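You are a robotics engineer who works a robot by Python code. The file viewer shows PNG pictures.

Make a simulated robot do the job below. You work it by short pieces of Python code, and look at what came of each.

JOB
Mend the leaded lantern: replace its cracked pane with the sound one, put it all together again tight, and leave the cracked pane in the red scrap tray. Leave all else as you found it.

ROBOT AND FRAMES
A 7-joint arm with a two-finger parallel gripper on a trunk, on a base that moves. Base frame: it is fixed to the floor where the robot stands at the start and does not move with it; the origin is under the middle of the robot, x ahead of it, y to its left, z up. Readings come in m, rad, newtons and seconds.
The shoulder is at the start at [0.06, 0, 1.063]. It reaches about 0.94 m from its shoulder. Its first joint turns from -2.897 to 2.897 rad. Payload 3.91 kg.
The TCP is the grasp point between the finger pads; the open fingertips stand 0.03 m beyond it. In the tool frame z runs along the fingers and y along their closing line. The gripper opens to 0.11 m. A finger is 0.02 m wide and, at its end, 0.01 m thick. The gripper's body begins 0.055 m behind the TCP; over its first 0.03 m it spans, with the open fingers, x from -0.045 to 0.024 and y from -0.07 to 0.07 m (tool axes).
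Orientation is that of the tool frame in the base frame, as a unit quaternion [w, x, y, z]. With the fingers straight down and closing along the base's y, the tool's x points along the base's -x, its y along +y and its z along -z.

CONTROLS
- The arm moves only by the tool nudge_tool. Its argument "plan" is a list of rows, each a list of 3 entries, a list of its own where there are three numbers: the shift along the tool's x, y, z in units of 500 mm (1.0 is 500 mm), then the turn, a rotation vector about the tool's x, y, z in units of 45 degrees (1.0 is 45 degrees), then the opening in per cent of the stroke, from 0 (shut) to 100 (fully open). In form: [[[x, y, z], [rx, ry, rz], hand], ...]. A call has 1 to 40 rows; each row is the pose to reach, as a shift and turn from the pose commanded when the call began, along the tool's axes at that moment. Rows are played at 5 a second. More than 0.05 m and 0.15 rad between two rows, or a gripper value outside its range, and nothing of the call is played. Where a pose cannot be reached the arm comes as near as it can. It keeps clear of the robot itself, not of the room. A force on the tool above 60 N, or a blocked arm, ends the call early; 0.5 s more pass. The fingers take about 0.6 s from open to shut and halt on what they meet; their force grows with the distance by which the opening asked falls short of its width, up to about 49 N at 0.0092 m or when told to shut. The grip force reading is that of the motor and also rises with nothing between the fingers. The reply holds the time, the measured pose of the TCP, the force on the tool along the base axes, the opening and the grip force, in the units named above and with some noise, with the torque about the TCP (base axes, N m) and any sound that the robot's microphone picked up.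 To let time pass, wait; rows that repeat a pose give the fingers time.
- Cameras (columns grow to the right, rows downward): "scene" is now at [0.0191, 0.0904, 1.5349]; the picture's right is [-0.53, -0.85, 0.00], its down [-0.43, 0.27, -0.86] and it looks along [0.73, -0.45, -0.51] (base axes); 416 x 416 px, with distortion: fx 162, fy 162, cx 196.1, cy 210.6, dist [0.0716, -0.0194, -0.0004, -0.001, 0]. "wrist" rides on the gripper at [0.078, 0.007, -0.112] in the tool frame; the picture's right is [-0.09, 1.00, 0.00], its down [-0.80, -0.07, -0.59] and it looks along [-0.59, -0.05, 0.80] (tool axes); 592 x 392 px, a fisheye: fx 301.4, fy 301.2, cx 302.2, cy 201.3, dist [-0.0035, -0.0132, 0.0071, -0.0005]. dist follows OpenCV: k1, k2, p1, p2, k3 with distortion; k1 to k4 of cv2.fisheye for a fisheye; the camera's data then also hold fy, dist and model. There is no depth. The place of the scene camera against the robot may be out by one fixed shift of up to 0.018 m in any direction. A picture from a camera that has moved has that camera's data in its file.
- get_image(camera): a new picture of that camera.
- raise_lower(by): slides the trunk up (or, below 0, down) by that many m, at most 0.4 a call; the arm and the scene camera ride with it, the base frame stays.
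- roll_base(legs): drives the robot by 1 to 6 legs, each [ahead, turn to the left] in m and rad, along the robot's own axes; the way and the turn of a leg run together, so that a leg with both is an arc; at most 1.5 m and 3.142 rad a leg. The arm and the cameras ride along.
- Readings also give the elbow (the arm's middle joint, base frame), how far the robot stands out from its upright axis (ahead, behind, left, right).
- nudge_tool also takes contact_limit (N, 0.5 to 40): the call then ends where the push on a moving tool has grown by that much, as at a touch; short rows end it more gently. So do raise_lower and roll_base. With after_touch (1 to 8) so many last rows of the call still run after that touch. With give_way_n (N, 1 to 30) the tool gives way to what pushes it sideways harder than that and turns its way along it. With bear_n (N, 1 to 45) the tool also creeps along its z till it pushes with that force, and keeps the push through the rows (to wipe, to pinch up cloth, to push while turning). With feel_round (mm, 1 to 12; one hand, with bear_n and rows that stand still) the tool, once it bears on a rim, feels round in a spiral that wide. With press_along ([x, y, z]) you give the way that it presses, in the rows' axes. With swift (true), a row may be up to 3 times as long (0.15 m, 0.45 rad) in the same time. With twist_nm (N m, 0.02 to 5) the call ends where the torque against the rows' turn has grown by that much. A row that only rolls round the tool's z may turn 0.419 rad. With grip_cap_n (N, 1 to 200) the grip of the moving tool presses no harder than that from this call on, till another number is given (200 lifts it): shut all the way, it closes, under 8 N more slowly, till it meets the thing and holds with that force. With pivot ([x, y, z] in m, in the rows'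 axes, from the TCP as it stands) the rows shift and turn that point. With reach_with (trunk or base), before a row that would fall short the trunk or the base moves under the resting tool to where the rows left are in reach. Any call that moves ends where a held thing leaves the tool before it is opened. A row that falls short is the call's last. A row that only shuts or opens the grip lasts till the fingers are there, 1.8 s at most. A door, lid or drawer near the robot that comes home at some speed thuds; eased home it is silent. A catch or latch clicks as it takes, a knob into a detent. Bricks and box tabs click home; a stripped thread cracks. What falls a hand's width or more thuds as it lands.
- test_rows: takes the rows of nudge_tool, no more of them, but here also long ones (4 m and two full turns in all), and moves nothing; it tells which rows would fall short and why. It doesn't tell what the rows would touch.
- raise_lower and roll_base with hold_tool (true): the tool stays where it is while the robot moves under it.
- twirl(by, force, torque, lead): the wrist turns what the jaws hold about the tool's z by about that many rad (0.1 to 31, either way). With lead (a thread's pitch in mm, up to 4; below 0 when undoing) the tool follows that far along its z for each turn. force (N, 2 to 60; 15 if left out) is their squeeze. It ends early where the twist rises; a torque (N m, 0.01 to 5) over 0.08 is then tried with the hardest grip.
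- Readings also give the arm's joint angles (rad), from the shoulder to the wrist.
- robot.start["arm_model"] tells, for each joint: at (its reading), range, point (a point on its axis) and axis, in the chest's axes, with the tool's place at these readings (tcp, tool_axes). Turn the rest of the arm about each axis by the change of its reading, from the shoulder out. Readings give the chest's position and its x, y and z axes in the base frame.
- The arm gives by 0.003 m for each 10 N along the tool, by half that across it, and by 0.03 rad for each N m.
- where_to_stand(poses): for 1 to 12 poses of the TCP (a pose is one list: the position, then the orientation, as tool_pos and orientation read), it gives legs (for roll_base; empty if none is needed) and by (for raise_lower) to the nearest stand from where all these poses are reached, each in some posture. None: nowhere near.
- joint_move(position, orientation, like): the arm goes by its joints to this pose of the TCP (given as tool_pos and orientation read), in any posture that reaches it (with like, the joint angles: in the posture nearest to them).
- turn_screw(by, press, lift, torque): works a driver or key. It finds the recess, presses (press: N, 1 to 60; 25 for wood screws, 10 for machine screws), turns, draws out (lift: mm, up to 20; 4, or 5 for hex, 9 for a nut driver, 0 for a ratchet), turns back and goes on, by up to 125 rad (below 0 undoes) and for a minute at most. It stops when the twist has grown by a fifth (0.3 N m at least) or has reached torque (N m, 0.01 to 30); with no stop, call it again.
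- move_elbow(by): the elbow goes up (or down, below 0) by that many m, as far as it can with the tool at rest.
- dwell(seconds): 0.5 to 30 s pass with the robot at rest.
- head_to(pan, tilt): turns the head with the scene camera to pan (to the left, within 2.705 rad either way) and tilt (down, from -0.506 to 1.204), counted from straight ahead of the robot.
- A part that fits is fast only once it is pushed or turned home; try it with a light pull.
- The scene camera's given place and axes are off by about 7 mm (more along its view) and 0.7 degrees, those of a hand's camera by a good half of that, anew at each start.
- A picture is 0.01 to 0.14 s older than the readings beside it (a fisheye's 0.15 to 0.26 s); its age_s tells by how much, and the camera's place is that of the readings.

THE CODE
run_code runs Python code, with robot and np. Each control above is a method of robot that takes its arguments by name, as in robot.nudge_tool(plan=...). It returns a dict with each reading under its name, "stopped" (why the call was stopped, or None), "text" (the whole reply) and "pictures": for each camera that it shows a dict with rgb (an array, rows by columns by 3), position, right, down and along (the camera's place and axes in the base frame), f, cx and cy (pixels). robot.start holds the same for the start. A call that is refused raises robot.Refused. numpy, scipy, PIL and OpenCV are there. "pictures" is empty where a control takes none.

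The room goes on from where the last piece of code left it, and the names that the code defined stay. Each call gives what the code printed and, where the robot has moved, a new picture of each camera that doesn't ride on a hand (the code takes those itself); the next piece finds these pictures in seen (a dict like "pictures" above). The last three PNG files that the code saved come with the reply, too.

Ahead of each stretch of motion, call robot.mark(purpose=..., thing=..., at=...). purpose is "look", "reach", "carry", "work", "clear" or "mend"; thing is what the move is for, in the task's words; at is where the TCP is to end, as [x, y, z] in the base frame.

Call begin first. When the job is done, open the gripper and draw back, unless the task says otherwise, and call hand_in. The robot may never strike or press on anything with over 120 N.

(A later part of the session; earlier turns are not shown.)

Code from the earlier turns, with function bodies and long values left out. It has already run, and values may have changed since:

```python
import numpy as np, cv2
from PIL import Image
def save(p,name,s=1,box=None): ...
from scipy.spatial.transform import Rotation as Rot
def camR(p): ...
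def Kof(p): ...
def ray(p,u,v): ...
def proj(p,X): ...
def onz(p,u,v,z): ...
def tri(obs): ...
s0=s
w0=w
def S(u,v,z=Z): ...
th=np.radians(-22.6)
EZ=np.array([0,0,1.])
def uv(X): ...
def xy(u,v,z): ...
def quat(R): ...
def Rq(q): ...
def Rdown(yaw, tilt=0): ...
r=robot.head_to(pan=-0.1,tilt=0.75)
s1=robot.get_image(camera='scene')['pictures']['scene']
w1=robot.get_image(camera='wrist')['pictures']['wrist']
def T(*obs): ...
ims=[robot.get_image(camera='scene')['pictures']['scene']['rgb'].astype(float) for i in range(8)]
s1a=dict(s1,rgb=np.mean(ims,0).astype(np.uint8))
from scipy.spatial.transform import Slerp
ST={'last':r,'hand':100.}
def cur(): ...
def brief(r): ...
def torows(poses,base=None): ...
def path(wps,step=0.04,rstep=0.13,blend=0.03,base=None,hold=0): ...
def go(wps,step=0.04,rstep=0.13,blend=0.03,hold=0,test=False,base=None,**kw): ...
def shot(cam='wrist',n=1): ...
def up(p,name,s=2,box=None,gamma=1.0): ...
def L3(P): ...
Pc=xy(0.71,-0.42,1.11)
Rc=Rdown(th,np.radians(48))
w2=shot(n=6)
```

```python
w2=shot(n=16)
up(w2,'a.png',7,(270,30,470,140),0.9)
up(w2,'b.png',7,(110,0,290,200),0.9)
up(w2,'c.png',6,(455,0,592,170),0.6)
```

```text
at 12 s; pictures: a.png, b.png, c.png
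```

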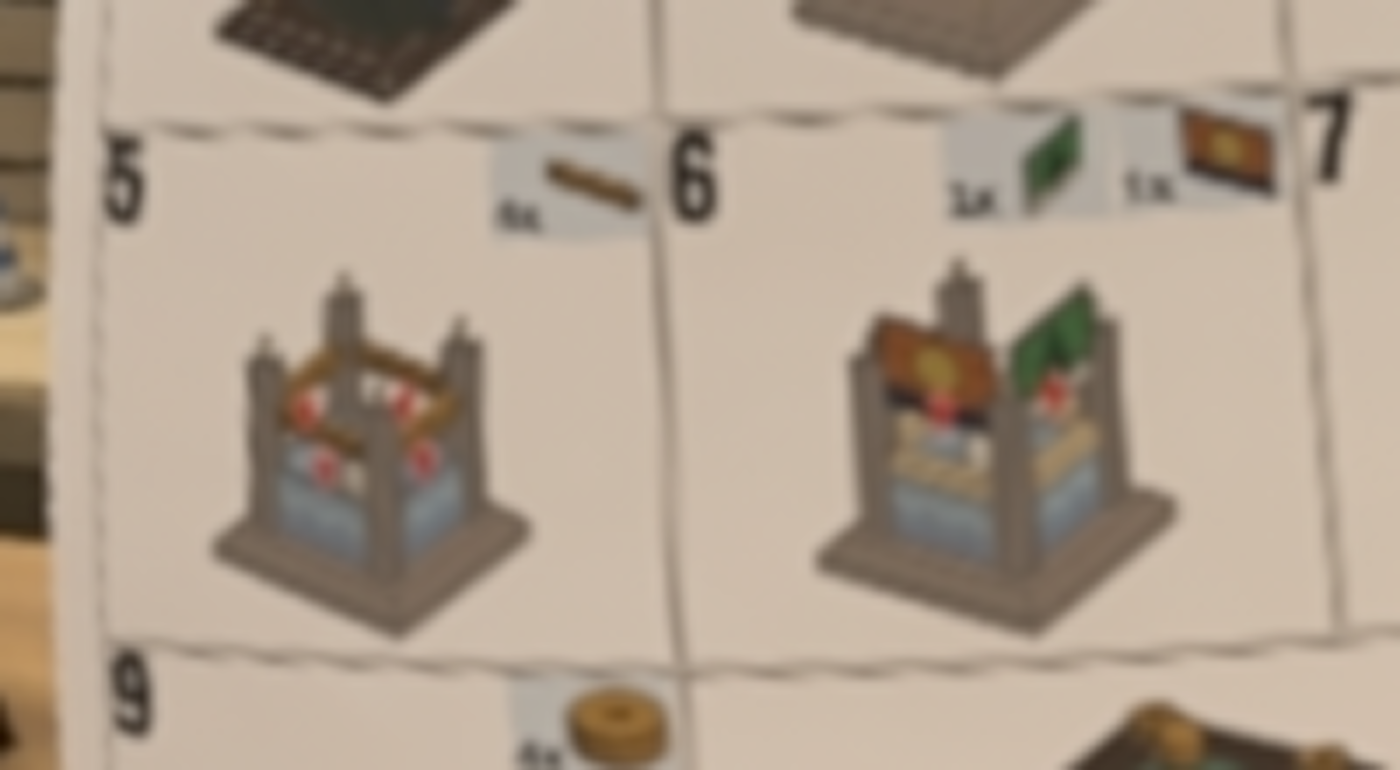

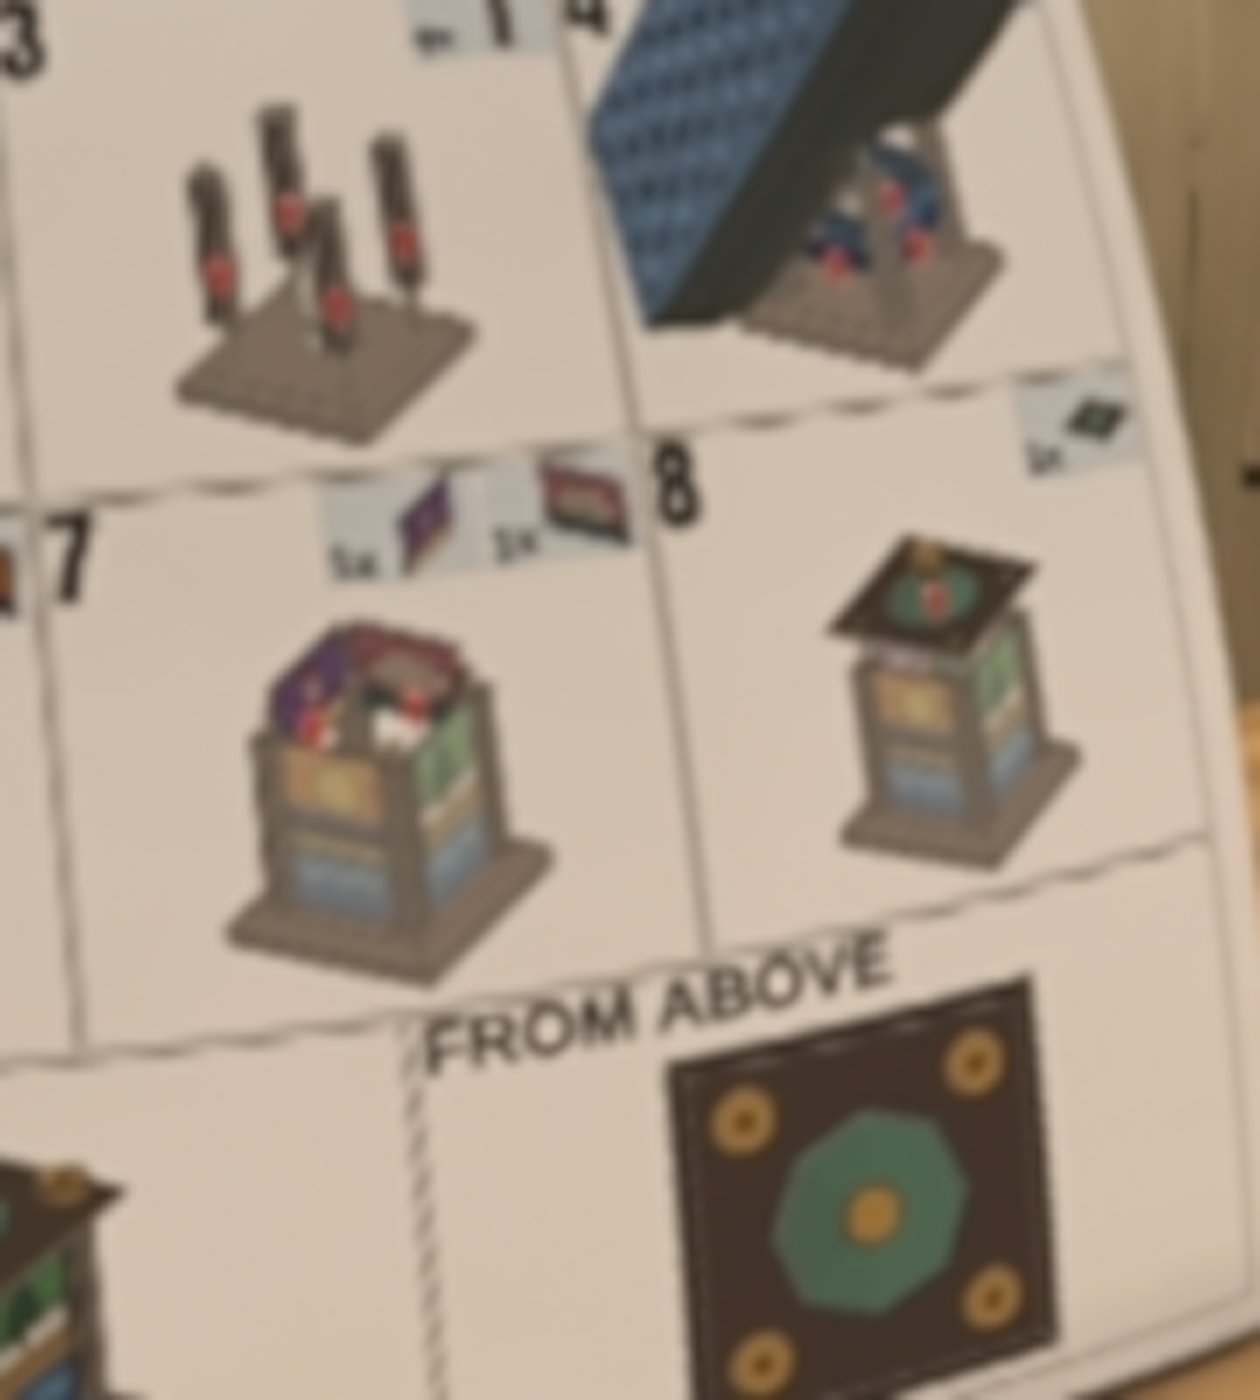

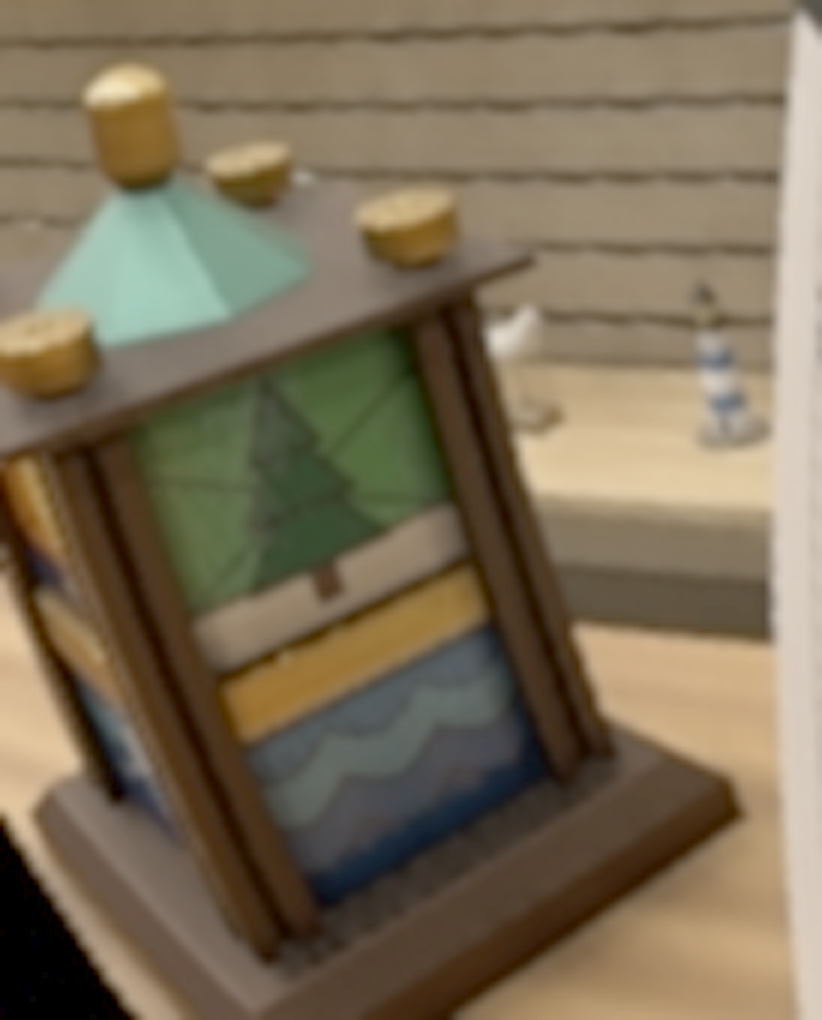

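```python
yl=np.radians(-44)
P1=np.array([0.70,-0.275,1.10]); R1=Rdown(yl,np.radians(38))
wp=[(np.array([0.60,-0.40,1.13]),Rdown(np.radians(-35),np.radians(42)),100),(P1,R1,100)]
go(wp,test=True)
robot.mark(purpose='look',thing='cracked pane of the lantern',at=L3(P1))
go(wp,hold=1)
w3=shot(n=12); up(w3,'w.png',2.6,(0,0,592,270)); up(w3,'a.png',5,(190,0,420,245),0.65)
```

```text
13 every row is in reach
t 15.4 P [ 0.6962 -0.2755  1.0995] yaw -43.7 z [ 0.448 -0.43  -0.784] F [-0.5, -0.2, 0.3] T [0.02, -0.02, 0.04] open 0.1098 gf 0.0 
   J [-1.045, 0.443, -0.771, 2.082, 2.574, -0.258, -1.871] stop: None ["joints allow a turn about the tool's z of: [5.061, -1.571]"]
at 15 s; pictures: scene, w.png, a.png
```

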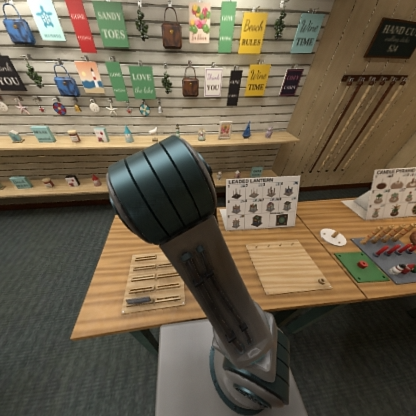

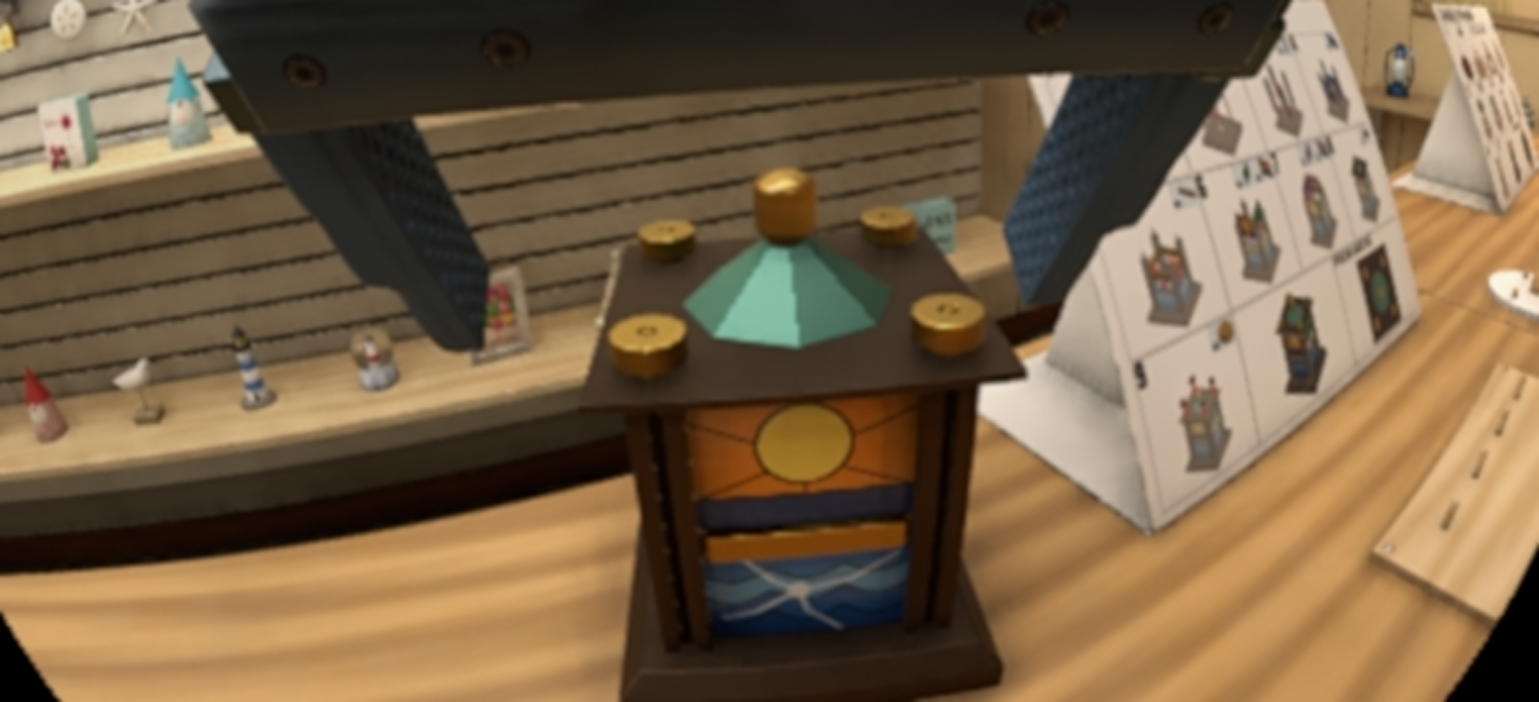

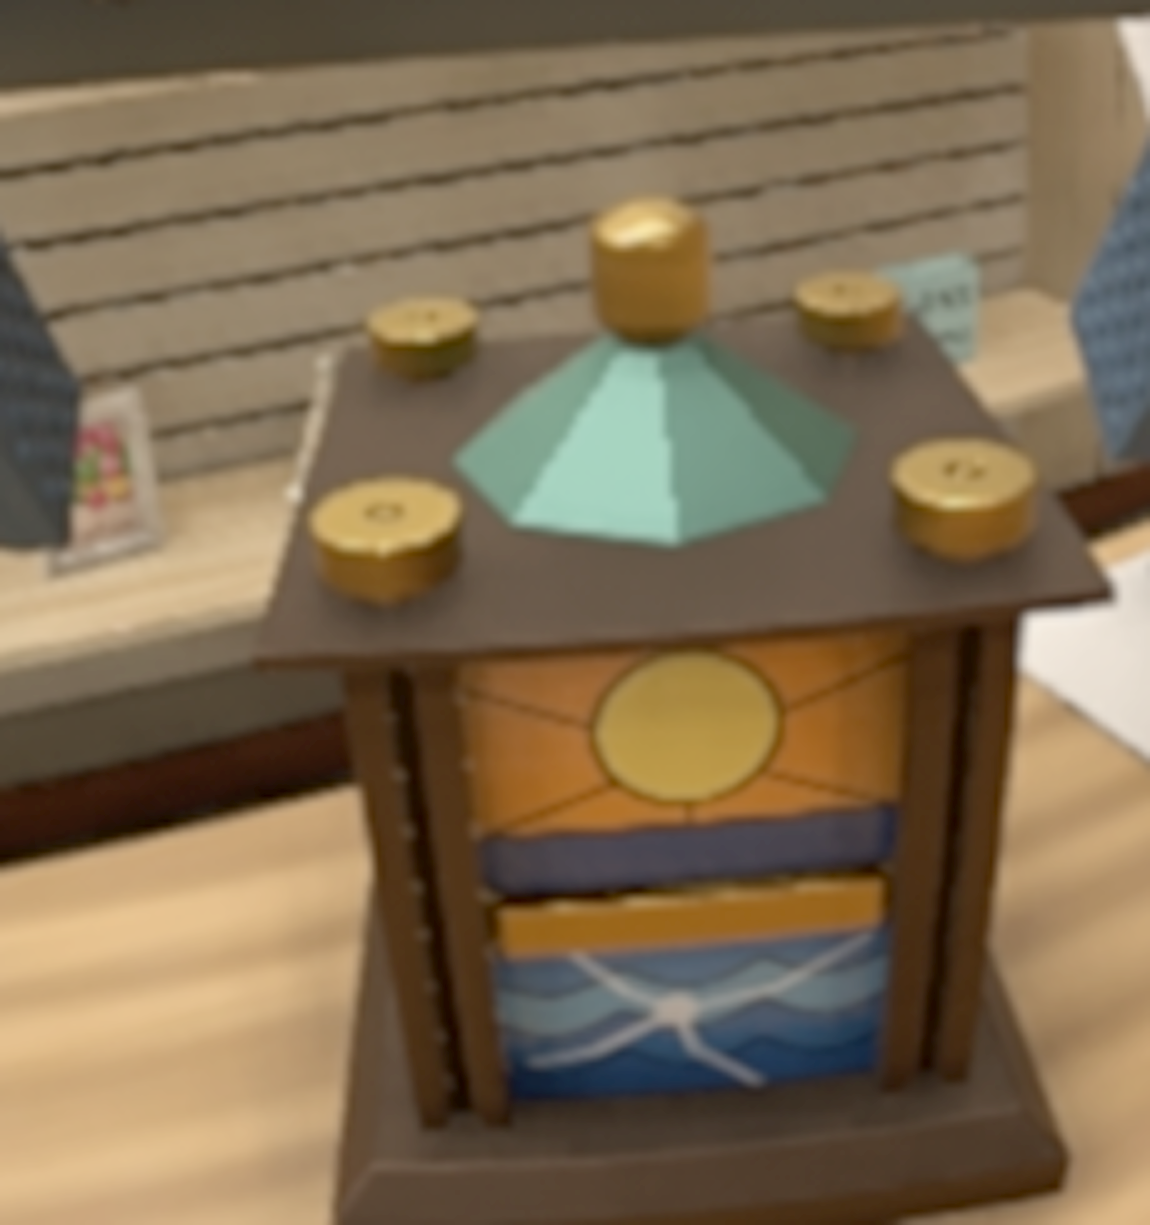

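```python
def px(a,b,s,box): return (box[2]-(a+.5)/s-.5, box[3]-(b+.5)/s-.5)
B3=(190,0,420,245); B2=(455,0,592,170)
def o3(a,b): return (w3,)+px(a,b,5,B3)
def o2(a,b): return (w2,)+px(a,b,6,B2)
print('nut FR',tri([o3(963,469),o2(42,328)]))
print('nut BR',tri([o3(847,290),o2(406,206)]))
print('nut BL',tri([o3(423,316),o2(248,157)]))
print('finial top',tri([o3(650,215),o2(127,80)]))
print('roof BR',tri([o3(912,312),o2(533,256)]))
print('base FR top',tri([o3(1020,1105),o2(258,1003)]))
print('post FR foot',tri([o3(965,1078),o2(270,958)]))
AM=robot.start['arm_model']; q0=np.array(AM['at']); Apt=np.array(AM['point']); Aax=np.array(AM['axis']); Aax/=np.linalg.norm(Aax,axis=1)[:,None]; Arng=np.array(AM['range'])
def fk(q,chest=None):
    r=ST['last'] if chest is None else chest
    Rm=np.eye(3);t=np.zeros(3);pts=[]
    for i in range(7):
        pts.append(Rm@Apt[i]+t)
        Ri=Rot.from_rotvec(Aax[i]*(q[i]-q0[i])).as_matrix()
        t=t+Rm@(Apt[i]-Ri@Apt[i]);Rm=Rm@Ri
    C=np.array(r['chest axes']); C=C.T if C[0,1]<0 else C
    c=np.array(r['chest position'])
    return c+C@(Rm@np.array(AM['tcp'])+t), C@Rm@np.array(AM['tool_axes']).T,[c+C@p for p in pts]
print(ST['last']['chest axes'],ST['last']['chest position'])
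print(fk(ST['last']['joint angles'])[:2],cur())
```

```text
nut FR (array([ 0.719 , -0.3911,  1.0252]), [1.2, 1.2])
nut BR (array([ 0.7897, -0.4623,  1.0256]), [1.0, 1.0])
nut BL (array([ 0.8593, -0.392 ,  1.0263]), [1.0, 1.0])
finial top (array([ 0.789 , -0.3917,  1.0612]), [0.5, 0.5])
roof BR (array([ 0.7895, -0.4925,  1.011 ]), [1.2, 1.2])
base FR top (array([ 0.693 , -0.3933,  0.8749]), [0.5, 0.5])
post FR foot (array([ 0.7076, -0.3934,  0.8762]), [0.1, 0.1])
[[0.9167, -0.3995, -0.0001], [0.3995, 0.9167, 0.0], [0.0001, 0.0, 1.0]] [0.129, -0.1615, 1.1523]
(array([ 0.6977, -0.2764,  1.099 ]), array([[-0.5676,  0.6892,  0.4504],
       [ 0.5393,  0.7246, -0.4291],
       [-0.6221, -0.0007, -0.7829]])) (array([ 0.6962, -0.2755,  1.0995]), array([[-0.5678,  0.6903,  0.4484],
       [ 0.5404,  0.7235, -0.4296],
       [-0.621 , -0.0016, -0.7838]]))
at 15 s; pictures: none, as the robot has not moved
```

```python
from scipy.optimize import least_squares
def ik(P,R,like,w=0.003):
    like=np.array(like,float)
    def f(q):
        p,Rr,_=fk(q); return np.r_[(p-P),0.3*Rot.from_matrix(Rr@R.T).as_rotvec(),w*(q-like)]
    s_=least_squares(f,np.clip(like,Arng[:,0]+1e-3,Arng[:,1]-1e-3),bounds=(Arng[:,0],Arng[:,1]))
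    return s_.x,np.linalg.norm(s_.fun[:6])
LC=np.array([0.789,-0.392,0]); yl=np.radians(-45)
def lax(y): return np.array([np.cos(y),np.sin(y),0]),np.array([-np.sin(y),np.cos(y),0])
A_,B_=lax(yl)
def LP(a,b,z): return LC+a*A_+b*B_+z*EZ
Ph=LP(-0.03,0,1.17); Rh=Rdown(yl)
q,e=ik(Ph,Rh,[0,1,0,0.7,0,1.3,0]); print(q,e)
qn=np.array(ST['last']['joint angles'])
for t in np.linspace(0,1,11):
    p,Rr,pts=fk(qn+(q-qn)*t); tips=[p+Rr@np.array([0,s*0.06,0.03]) for s in(-1,1)]; cam=p+Rr@np.array([0.1,0,-0.1])
    print(round(t,1),p,tips[0],tips[1],cam)
for nm,(a,b) in dict(FL=(-.05,.05),FR=(-.05,-.05),BL=(.05,.05),BR=(.05,-.05)).items():
    print(nm,ik(LP(a,b,1.08),Rdown(yl),q))
```

```text
[-0.1441  0.6669 -0.0723  1.163   0.0463  1.3132  0.4497] 4.3541550884375946e-05
0.0 [ 0.6977 -0.2764  1.099 ] [ 0.6699 -0.3327  1.0756] [ 0.7526 -0.2458  1.0755] [ 0.5959 -0.1795  1.1151]
0.1 [ 0.7581 -0.2689  1.1243] [ 0.7409 -0.3269  1.0953] [ 0.8127 -0.2321  1.1113] [ 0.6455 -0.1835  1.1239]
0.2 [ 0.8063 -0.2517  1.1455] [ 0.8001 -0.3089  1.1111] [ 0.8569 -0.2077  1.1418] [ 0.6844 -0.1805  1.1363]
0.3 [ 0.8398 -0.2305  1.1604] [ 0.843  -0.2844  1.1205] [ 0.8841 -0.1803  1.1639] [ 0.7101 -0.1751  1.1503]
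0.4 [ 0.8581 -0.212   1.1679] [ 0.8671 -0.2608  1.1228] [ 0.896  -0.1572  1.176 ] [ 0.7224 -0.1724  1.1645]
0.5 [ 0.8628 -0.2021  1.1686] [ 0.8725 -0.246   1.1189] [ 0.8957 -0.1445  1.1785] [ 0.7241 -0.1766  1.1792]
0.6 [ 0.8562 -0.2054  1.1646] [ 0.8616 -0.2462  1.1117] [ 0.8869 -0.1463  1.1731] [ 0.7191 -0.1894  1.1951]
0.7 [ 0.8414 -0.2246  1.159 ] [ 0.8379 -0.265   1.1055] [ 0.8725 -0.1653  1.1626] [ 0.7114 -0.2103  1.2129]
0.8 [ 0.8208 -0.2602  1.1556] [ 0.8054 -0.3022  1.1056] [ 0.8548 -0.2025  1.1506] [ 0.7043 -0.237   1.2322]
0.9 [ 0.7962 -0.3102  1.1582] [ 0.7672 -0.3538  1.1163] [ 0.8343 -0.2576  1.1415] [ 0.6994 -0.2673  1.252 ]
1.0 [ 0.7678 -0.3708  1.17  ] [ 0.7254 -0.4132  1.14  ] [ 0.8102 -0.3284  1.14  ] [ 0.6971 -0.3001  1.27  ]
FL (array([-0.2272,  0.7573, -0.064 ,  1.2629,  0.0488,  1.1227,  0.5338]), np.float64(1.4212467648381042e-05))
FR (array([-0.0922,  0.6335, -0.075 ,  1.4909,  0.0521,  1.019 ,  0.3788]), np.float64(3.0492079742540603e-05))
BL (array([-0.1328,  1.0914, -0.0632,  0.6139,  0.0566,  1.4368,  0.4706]), np.float64(0.0001220990514789398))
BR (array([-0.0132,  0.9014, -0.0689,  0.989 ,  0.0569,  1.2526,  0.327 ]), np.float64(2.0511221676443753e-05))
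at 15 s; pictures: none, as the robot has not moved
```

```python
Ph=LP(-0.045,-0.035,1.15); Rh=Rdown(yl)
q,e=ik(Ph,Rh,[-0.1,0.7,0,1.2,0,1.3,0.4])
for t in np.linspace(0,1,11):
    p,Rr,pts=fk(qn+(q-qn)*t); tips=[p+Rr@np.array([0,s*0.06,0.03]) for s in(-1,1)]
    assert min(tp[2] for tp in tips)>1.074
robot.mark(purpose='reach',thing='front right nut of the lantern',at=L3(Ph))
r=brief(robot.joint_move(position=L3(Ph),orientation=[float(a) for a in quat(Rh)],like=[float(a) for a in q]))
VW={}
def snap(name,n=10):
    p=shot(n=n); p['P'],p['R']=cur(); VW[name]=p; return p
w4=snap('w4'); up(w4,'w.png',2.6,(0,0,592,270))
```

```text
t 19.3 P [ 0.7325 -0.3861  1.1497] yaw -45.0 z [-0.001  0.003 -1.   ] F [0.1, 1.1, -0.1] T [-0.01, 0.01, 0.01] open 0.1098 gf 0.0 
   J [-0.084, 0.593, -0.038, 1.344, 0.024, 1.206, 0.417] stop: None []
at 19 s; pictures: scene, w.png
```

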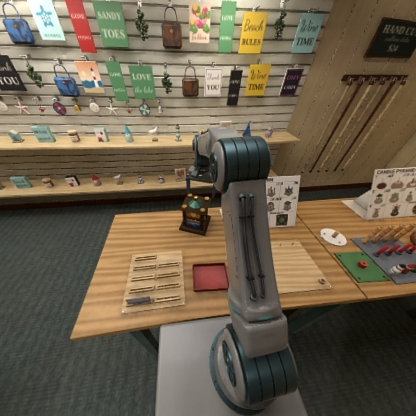

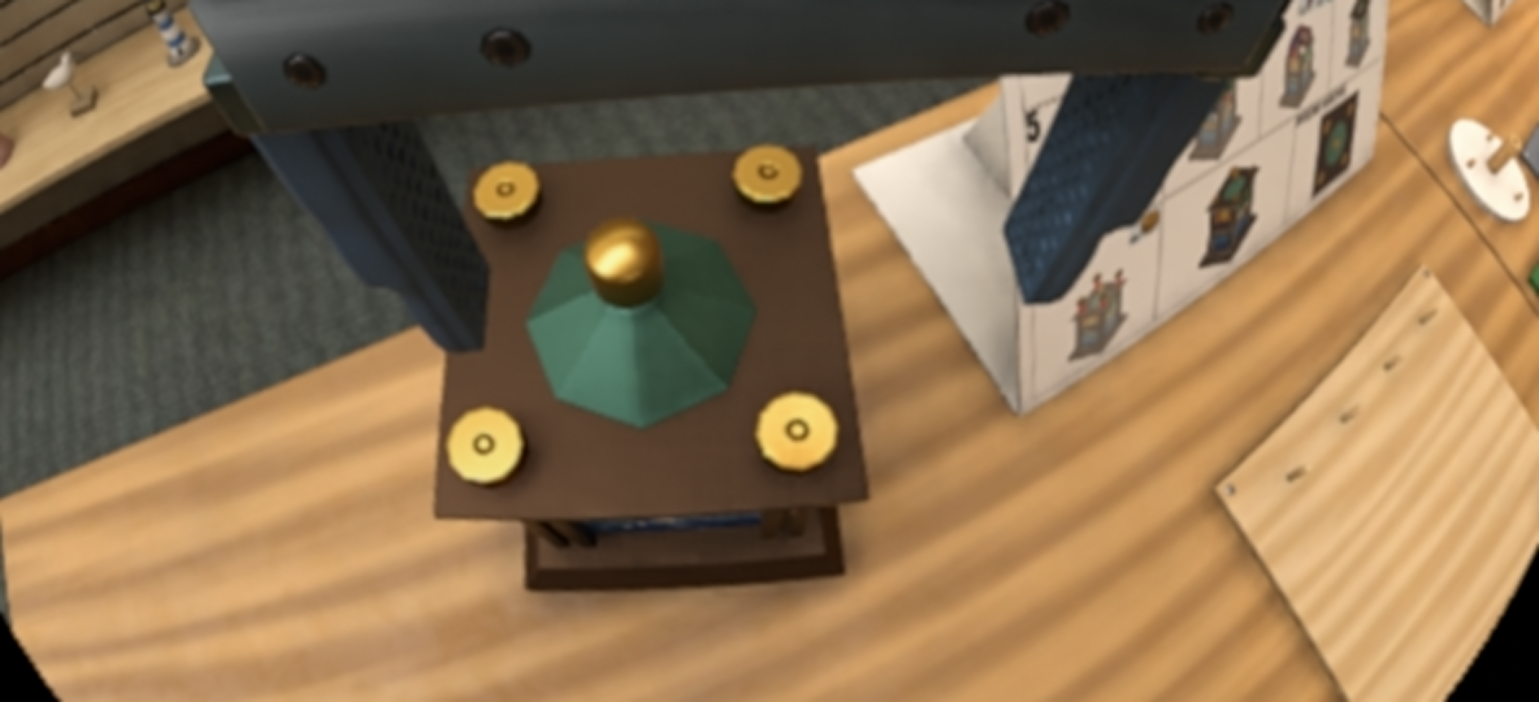

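```python
VW.update(w1=w1,w2=w2,w3=w3)
BW=(0,0,592,270)
def pw(a,b): return px(a,b,2.6,BW)
OBS={}
def add(n,v,uv_): OBS.setdefault(n,{})[v]=tuple(float(a) for a in uv_)
for n,p_ in dict(FR=(797,430),FL=(484,444),BR=(767,172),BL=(505,189),rFR=(868,497),rFL=(435,517),rBR=(818,148),cardBL=(1020,413),stand=(853,172),bscrew=(1231,489),bscrew2=(1427,272),baseFR=(845,574),baseFL=(526,589)).items(): add(n,'w4',pw(*p_))
for n,p_ in dict(FR=(963,469),FL=(384,512),BR=(847,290),BL=(423,316),rFR=(1112,592),rFL=(252,658),baseFR=(1067,1185)).items(): add(n,'w3',px(*p_,5,B3))
for n,p_ in dict(cardBL=(1152,530),bscrew=(1390,548)).items(): add(n,'w3',pw(*p_))
for n,p_ in dict(FR=(42,328),BR=(406,206),BL=(248,157),rBR=(533,256)).items(): add(n,'w2',px(*p_,6,B2))
add('bscrew','w1',(790/2-.25,362/2-.25)); add('bscrew2','w1',(552/2-.25,384/2-.25)); add('cardBL','w1',(843/2-.25,432/2-.25))
def patches(items,name,h=9,s=12,cols=7,gamma=0.7):
    tiles=[]
    for lab,p,(u,v) in items:
        n=2*h*s
        M=np.array([[-1/s,0,u+(n/2-.5)/s],[0,-1/s,v+(n/2-.5)/s]])
        t=cv2.warpAffine(p['rgb'],M,(n,n),flags=cv2.INTER_CUBIC|cv2.WARP_INVERSE_MAP)
        t=np.ascontiguousarray((255*(t/255.)**gamma).astype(np.uint8))
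        c=n//2
        for d in(-1,1):
            cv2.line(t,(c+d*4,c),(c+d*14,c),(255,0,255),1);cv2.line(t,(c,c+d*4),(c,c+d*14),(255,0,255),1)
        cv2.putText(t,lab,(3,14),0,0.5,(0,255,255),1); cv2.rectangle(t,(0,0),(n-1,n-1),(255,255,255),1)
        tiles.append(t)
    while len(tiles)%cols: tiles.append(np.zeros_like(tiles[0]))
    Image.fromarray(np.vstack([np.hstack(tiles[i:i+cols]) for i in range(0,len(tiles),cols)])).save(name)
patches([(n+' '+v,VW[v],o) for n in OBS for v,o in OBS[n].items()],'a.png')
```

```text
at 19 s; pictures: a.png
```

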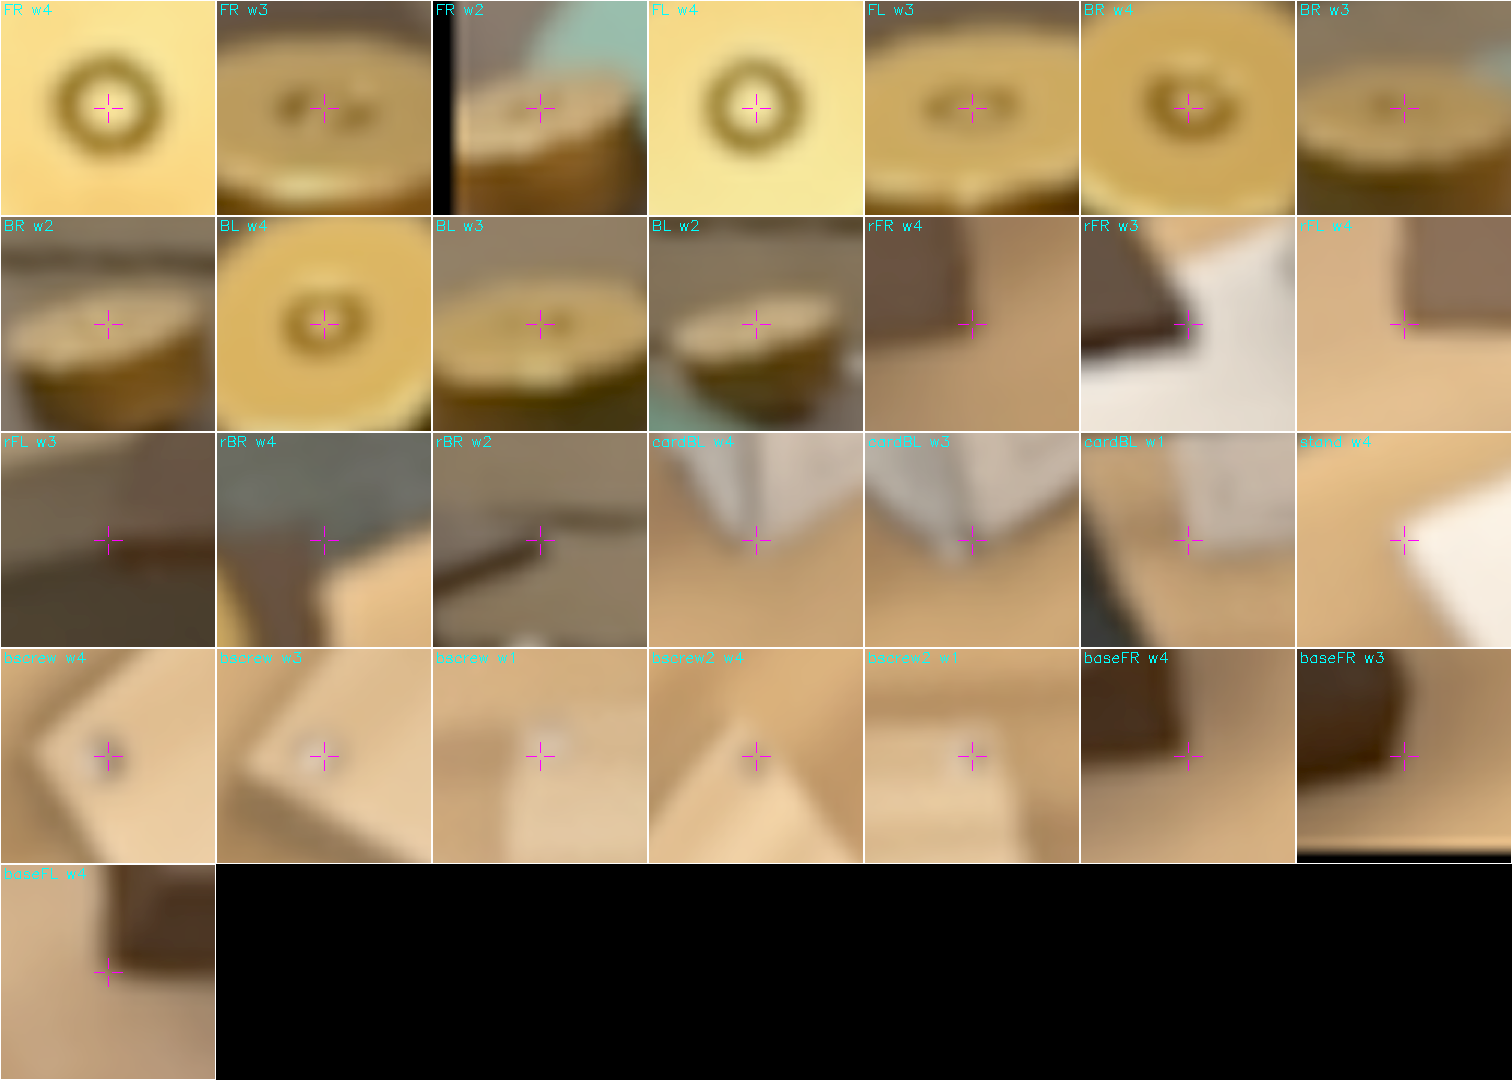

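```python
def adj(n,v,dx,dy,s=12): o=OBS[n][v]; OBS[n][v]=(o[0]-dx/s,o[1]-dy/s)
for a in [('FR','w4',0,-2),('FL','w4',-2,-1),('FR','w3',0,3),('BL','w3',3,0),('BR','w3',-4,0),('BR','w2',-3,2),('BL','w2',-2,2),('cardBL','w3',-12,18),('cardBL','w1',0,15),('bscrew','w1',8,-12),('baseFR','w3',-10,8),('baseFR','w4',-3,4)]: adj(*a)
HE=np.zeros(6)
def cor(p,he=None,d=None):
    he=HE if he is None else he
    R=camR(p); pos=p['position']+R@he[:3]; R=R@Rot.from_rotvec(he[3:]).as_matrix()
    if d is not None: pos=pos+d[:3]; R=Rot.from_rotvec(d[3:]).as_matrix()@R
    return dict(p,position=pos,right=R[:,0],down=R[:,1],along=R[:,2])
TOOLOBS=[]
def BA(names=None,sp=0.0003,sr=0.001,verbose=True,extra=None):
    names=[n for n in (names or OBS) if len(OBS[n])>1]
    vs=sorted({v for n in names for v in OBS[n]})
    X0=np.array([tri([(cor(VW[v]),)+o for v,o in OBS[n].items()])[0] for n in names])
    def f(x):
        he=x[:6];X=x[6:6+3*len(names)].reshape(-1,3);D=x[6+3*len(names):].reshape(-1,6)
        C={v:cor(VW[v],he,D[i]) for i,v in enumerate(vs)}
        res=[(proj(C[v],X[i])[0]-o)/0.4 for i,n in enumerate(names) for v,o in OBS[n].items()]
        res+=[he[:3]/0.003,he[3:]/0.005,D[:,:3].ravel()/sp,D[:,3:].ravel()/sr]
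        if extra: res.append(extra(he,dict(zip(names,X))))
        return np.concatenate(res)
    s_=least_squares(f,np.r_[HE,X0.ravel(),np.zeros(6*len(vs))],x_scale=0.001,loss='soft_l1')
    cov=np.linalg.inv(s_.jac.T@s_.jac); sd=np.sqrt(np.diag(cov))
    X=dict(zip(names,s_.x[6:6+3*len(names)].reshape(-1,3)))
    if verbose:
        print('he',s_.x[:3]*1000,np.degrees(s_.x[3:6]),'sd',sd[:3]*1000,np.degrees(sd[3:6]),'cost',s_.cost)
        k=0
        for i,n in enumerate(names):
            m=len(OBS[n]); print(n,X[n],'sd',(sd[6+3*i:9+3*i]*1000).round(1),'res',(np.abs(s_.fun[k:k+2*m]).max()*0.4).round(2)); k+=2*m
    return s_.x[:6],X
he,X=BA()
for a,b in(('FR','FL'),('FL','BL'),('BL','BR'),('BR','FR')): print(a,b,np.linalg.norm(X[a]-X[b]),np.degrees(np.arctan2(*(X[b]-X[a])[[1,0]])))
def overlay(p,pts,name,s=5,box=BW,gamma=0.7,lines=()):
    im=p['rgb'][box[1]:box[3],box[0]:box[2]]
    im=cv2.resize(im,None,fx=s,fy=s,interpolation=cv2.INTER_CUBIC)[::-1,::-1]
    im=np.ascontiguousarray((255*(im/255.)**gamma).astype(np.uint8))
    def m(X): 
        q=proj(p,X); return np.stack([(box[2]-q[:,0]-.5)*s-.5,(box[3]-q[:,1]-.5)*s-.5],1)
    if len(pts):
        for a,b in m(pts): cv2.circle(im,(int(round(a)),int(round(b))),2,(255,0,255),-1)
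    for l in lines:
        l=np.array(l); ll=np.vstack([np.linspace(a,b,12) for a,b in zip(l[:-1],l[1:])])
        cv2.polylines(im,[np.round(m(ll)*16).astype(np.int32)],False,(0,255,255),1,cv2.LINE_AA,4)
    Image.fromarray(im).save(name)
P,R=w4['P'],w4['R']
tp=[P+R@np.array([x,y*0.0549,z]) for x in(-.01,0,.01) for y in(-1,1) for z in(0.03,0.02,0.01,0,-0.01,-0.02)]
overlay(cor(w4,he),tp,'a.png',4,(130,110,500,260),0.5)
```

```text
he [ 0.8421 -0.0409  4.3251] [ 0.1978 -0.2095  0.2164] sd [2.7918 1.7077 1.2263] [0.2341 0.1781 0.1106] cost 9.257643276364917
FR [ 0.7219 -0.3933  1.0244] sd [1.9 2.1 1.1] res 0.11
FL [ 0.7929 -0.3239  1.0245] sd [1.9 2.  1.1] res 0.03
BR [ 0.7918 -0.4641  1.0245] sd [1.8 2.2 1.2] res 0.19
BL [ 0.8617 -0.3946  1.0254] sd [1.8 2.1 1.3] res 0.44
rFR [ 0.692  -0.3937  1.0086] sd [2.  2.2 1.1] res 0.04
rFL [ 0.7931 -0.2934  1.0095] sd [2.  2.  1.1] res 0.11
rBR [ 0.7898 -0.495   1.0101] sd [1.9 2.2 1.3] res 0.06
cardBL [ 0.6561 -0.5236  0.8523] sd [2.5 2.9 2.6] res 1.07
bscrew [ 0.5173 -0.5576  0.8566] sd [2.8 2.3 1.6] res 0.23
bscrew2 [ 0.4073 -0.8214  0.8546] sd [3.  2.4 2.3] res 0.17
baseFR [ 0.6809 -0.3941  0.8527] sd [2.4 2.3 1.8] res 0.18
FR FL 0.09931509159500151 44.39811668827225
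FL BL 0.09870223685838751 -45.78662341359478
BL BR 0.09862410562054189 -135.1883355469717
BR FR 0.09941033847479264 134.61667556204193
at 19 s; pictures: a.png
```

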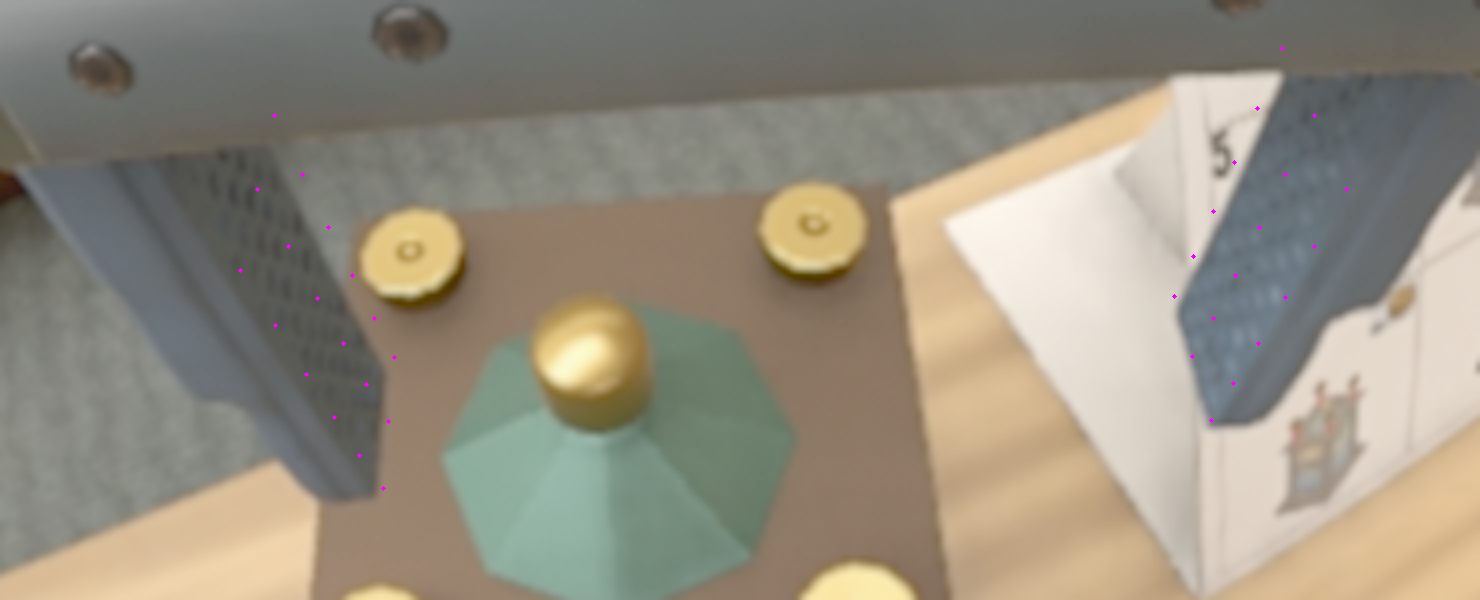

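```python
BF=(130,110,500,260)
tipobs=[(np.array([0,0.055,0.03]),px(381.5,434.5,4,BF)),(np.array([0,-0.055,0.03]),px(1194,370.5,4,BF))]
def extra(he,X):
    c=cor(w4,he); P,R=w4['P'],w4['R']
    res=[(proj(c,P+R@t)[0]-o)/0.8 for t,o in tipobs]
    z=np.array([X[n][2] for n in('FR','FL','BR','BL')]); res.append((z-z.mean())/0.0003)
    return np.concatenate(res)
he,X=BA(extra=extra); HE=he
for a,b in(('FR','FL'),('FL','BL'),('BL','BR'),('BR','FR')): print(a,b,np.linalg.norm(X[a]-X[b]),np.degrees(np.arctan2(*(X[b]-X[a])[[1,0]])))
c=cor(w4); print('nut dia',np.linalg.norm(onz(c,*pw(757,432),X['FR'][2])-onz(c,*pw(838,430),X['FR'][2])),'hole',np.linalg.norm(onz(c,*pw(785,430),X['FR'][2])-onz(c,*pw(809,430),X['FR'][2])))
Pn=np.r_[X['FR'][:2],1.066]
robot.mark(purpose='reach',thing='front right nut of the lantern',at=L3(np.r_[X['FR'][:2],1.043]))
go([(Pn+[0,0,0.03],Rh,42),(Pn,Rh,38)],hold=1,step=0.03)
w5=snap('w5'); 
P,R=cur()
overlay(cor(w5),[X[n] for n in('FR','FL','BR','BL')]+[P+R@np.array([0,0,z]) for z in(0.03,)],'a.png',4,(150,60,500,260),0.7)
```

```text
he [0.7217 2.0828 5.2807] [ 0.3474 -0.2929  0.1741] sd [0.628  0.6381 0.8185] [0.1809 0.1496 0.1007] cost 11.507053658638549
FR [ 0.7224 -0.3947  1.0254] sd [0.6 0.7 0.7] res 0.18
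FL [ 0.7933 -0.3253  1.0254] sd [0.6 0.7 0.7] res 0.12
BR [ 0.792  -0.4653  1.0254] sd [0.7 0.8 0.7] res 0.27
BL [ 0.8623 -0.3961  1.0257] sd [0.8 0.8 0.8] res 0.44
rFR [ 0.6925 -0.3951  1.0096] sd [0.7 0.8 0.8] res 0.15
rFL [ 0.7936 -0.2949  1.0104] sd [0.8 0.7 0.8] res 0.29
rBR [ 0.7901 -0.4962  1.0109] sd [0.8 0.9 0.9] res 0.11
cardBL [ 0.6558 -0.5253  0.8524] sd [1.4 2.2 2.3] res 0.86
bscrew [ 0.517  -0.5593  0.8572] sd [1.8 1.5 1.4] res 0.4
bscrew2 [ 0.4071 -0.8227  0.8553] sd [2.2 1.7 2. ] res 0.11
baseFR [ 0.6809 -0.3954  0.8532] sd [1.1 1.2 1.7] res 0.13
FR FL 0.09919852281768043 44.35798573279726
FL BL 0.09880243054514293 -45.75797499694017
BL BR 0.0985970326311827 -135.45287280492
BR FR 0.09912831490559597 134.5905377044756
nut dia 0.02499674817561562 hole 0.007400203818274845
t 21.0 P [ 0.7231 -0.3939  1.0654] yaw -44.9 z [ 0.003 -0.003 -1.   ] F [-0.3, 0.2, 0.3] T [0.0, -0.01, 0.02] open 0.0421 gf 0.0 
   J [-0.066, 0.656, -0.04, 1.487, 0.03, 0.995, 0.393] stop: None ["joints allow a turn about the tool's z of: [3.316, -4.014]"]
at 21 s; pictures: scene, a.png
```

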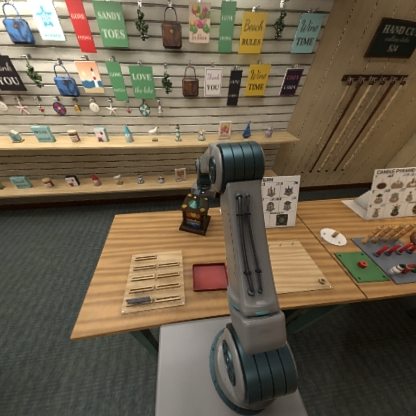

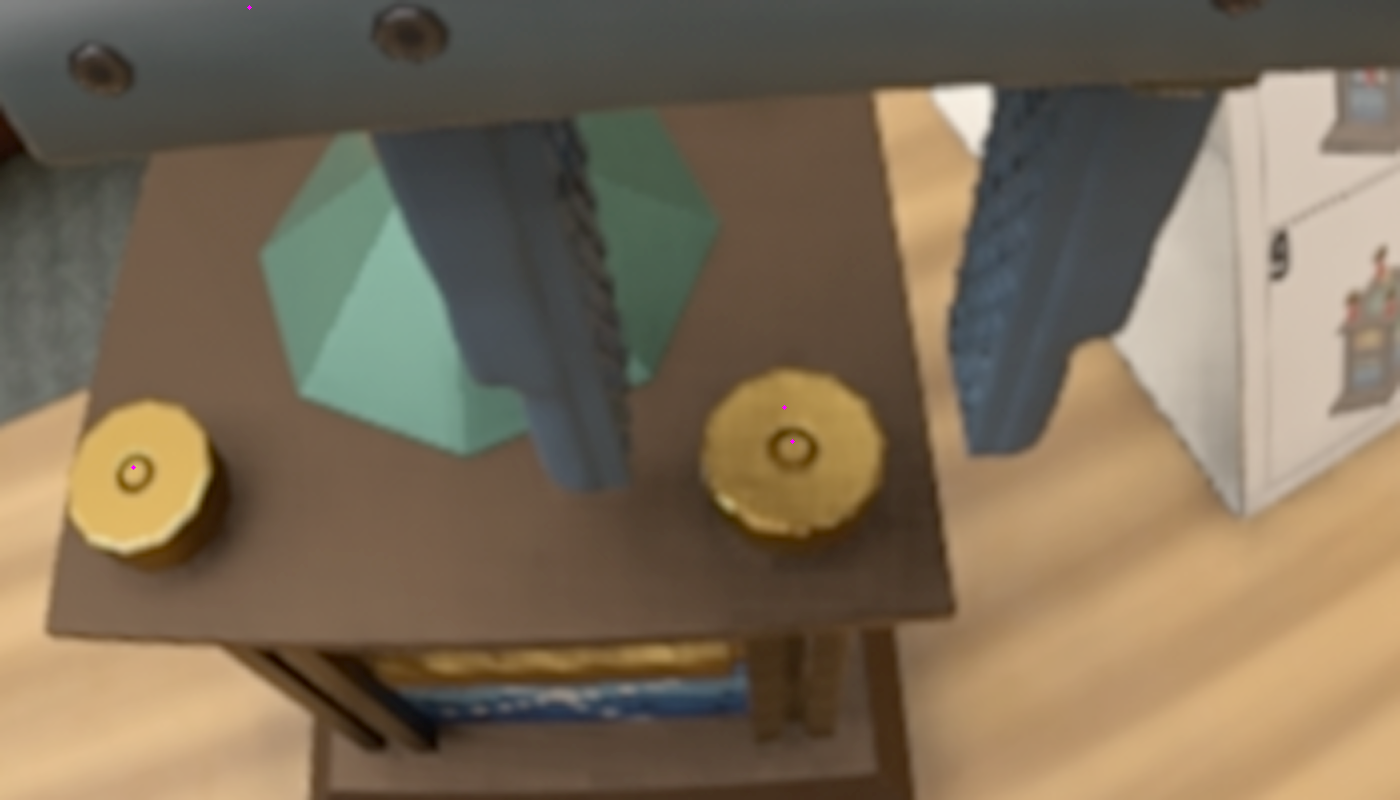

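```python
B5=(150,60,500,260)
for n,p_ in dict(FR=(792,449),FL=(134,472),rFR=(955,611),rFL=(48,632),cardBL=(1243,518)).items(): add(n,'w5',px(*p_,4,B5))
he,X=BA(extra=extra); HE=he
for a,b in(('FR','FL'),('FL','BL'),('BL','BR'),('BR','FR')): print(a,b,np.linalg.norm(X[a]-X[b]),np.degrees(np.arctan2(*(X[b]-X[a])[[1,0]])))
print([robot.get_image(camera='wrist')['pictures']['wrist']['position'] for i in range(3)])
patches([(n,w5,OBS[n]['w5']) for n in('FR','FL')],'a.png',h=32,s=10,cols=2)
```

```text
he [0.6902 2.5495 4.8497] [ 0.4696 -0.2831  0.1702] sd [0.6827 0.5784 0.8042] [0.1657 0.1378 0.0961] cost 14.79904381595667
FR [ 0.7219 -0.3941  1.0254] sd [0.6 0.6 0.7] res 0.32
FL [ 0.7931 -0.3249  1.0254] sd [0.6 0.6 0.7] res 0.09
BR [ 0.7915 -0.4649  1.0253] sd [0.7 0.8 0.7] res 0.27
BL [ 0.8618 -0.3957  1.0256] sd [0.8 0.7 0.8] res 0.46
rFR [ 0.6919 -0.3945  1.0098] sd [0.6 0.6 0.8] res 0.24
rFL [ 0.7934 -0.2946  1.0103] sd [0.7 0.6 0.7] res 0.26
rBR [ 0.7897 -0.4958  1.0107] sd [0.8 0.8 0.9] res 0.09
cardBL [ 0.654  -0.524   0.8532] sd [1.2 1.6 2.1] res 0.94
bscrew [ 0.5161 -0.5586  0.8572] sd [1.6 1.3 1.4] res 0.38
bscrew2 [ 0.4061 -0.8219  0.8552] sd [2.  1.6 1.9] res 0.11
baseFR [ 0.6801 -0.3946  0.8535] sd [0.9 1.1 1.7] res 0.14
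FR FL 0.09922597435197536 44.19955031469895
FL BL 0.09869240360709806 -45.81011925190063
BL BR 0.09863649817714441 -135.47342164281554
BR FR 0.0992570134590446 134.53129644732655
[array([ 0.6718, -0.3343,  1.1784]), array([ 0.6718, -0.3343,  1.1784]), array([ 0.6718, -0.3343,  1.1784])]
at 21 s; pictures: a.png
```

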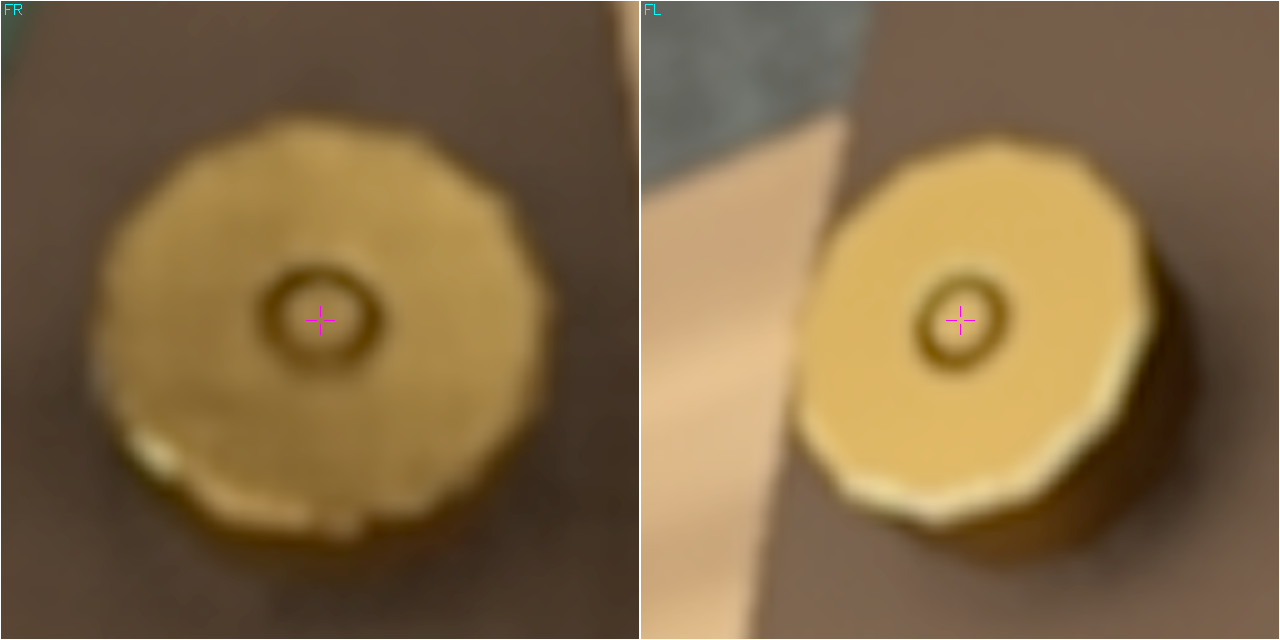

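```python
NUT={n:X[n].copy() for n in('FR','FL','BR','BL')}
ZG=1.0438
Pg=np.r_[NUT['FR'][:2],ZG]
ps=path([(Pg,Rh,32)],step=0.012)+[(Pg,Rh,0)]*2
r=brief(robot.nudge_tool(plan=torows(ps),grip_cap_n=20)); ST['hand']=0
w6=snap('w6'); up(w6,'a.png',5,(200,70,420,240),0.7)
```

```text
t 23.2 P [ 0.7211 -0.3938  1.0449] yaw -44.9 z [ 0.003 -0.003 -1.   ] F [-0.1, 0.2, 0.4] T [-0.01, 0.0, -0.02] open 0.0247 gf 17.9 
   J [-0.066, 0.682, -0.038, 1.51, 0.031, 0.948, 0.391] stop: None ['mean force: [0.07, -0.03, 0.48]', "joints allow a turn about the tool's z of: [3.316, -4.014]"]
at 23 s; pictures: scene, a.png
```

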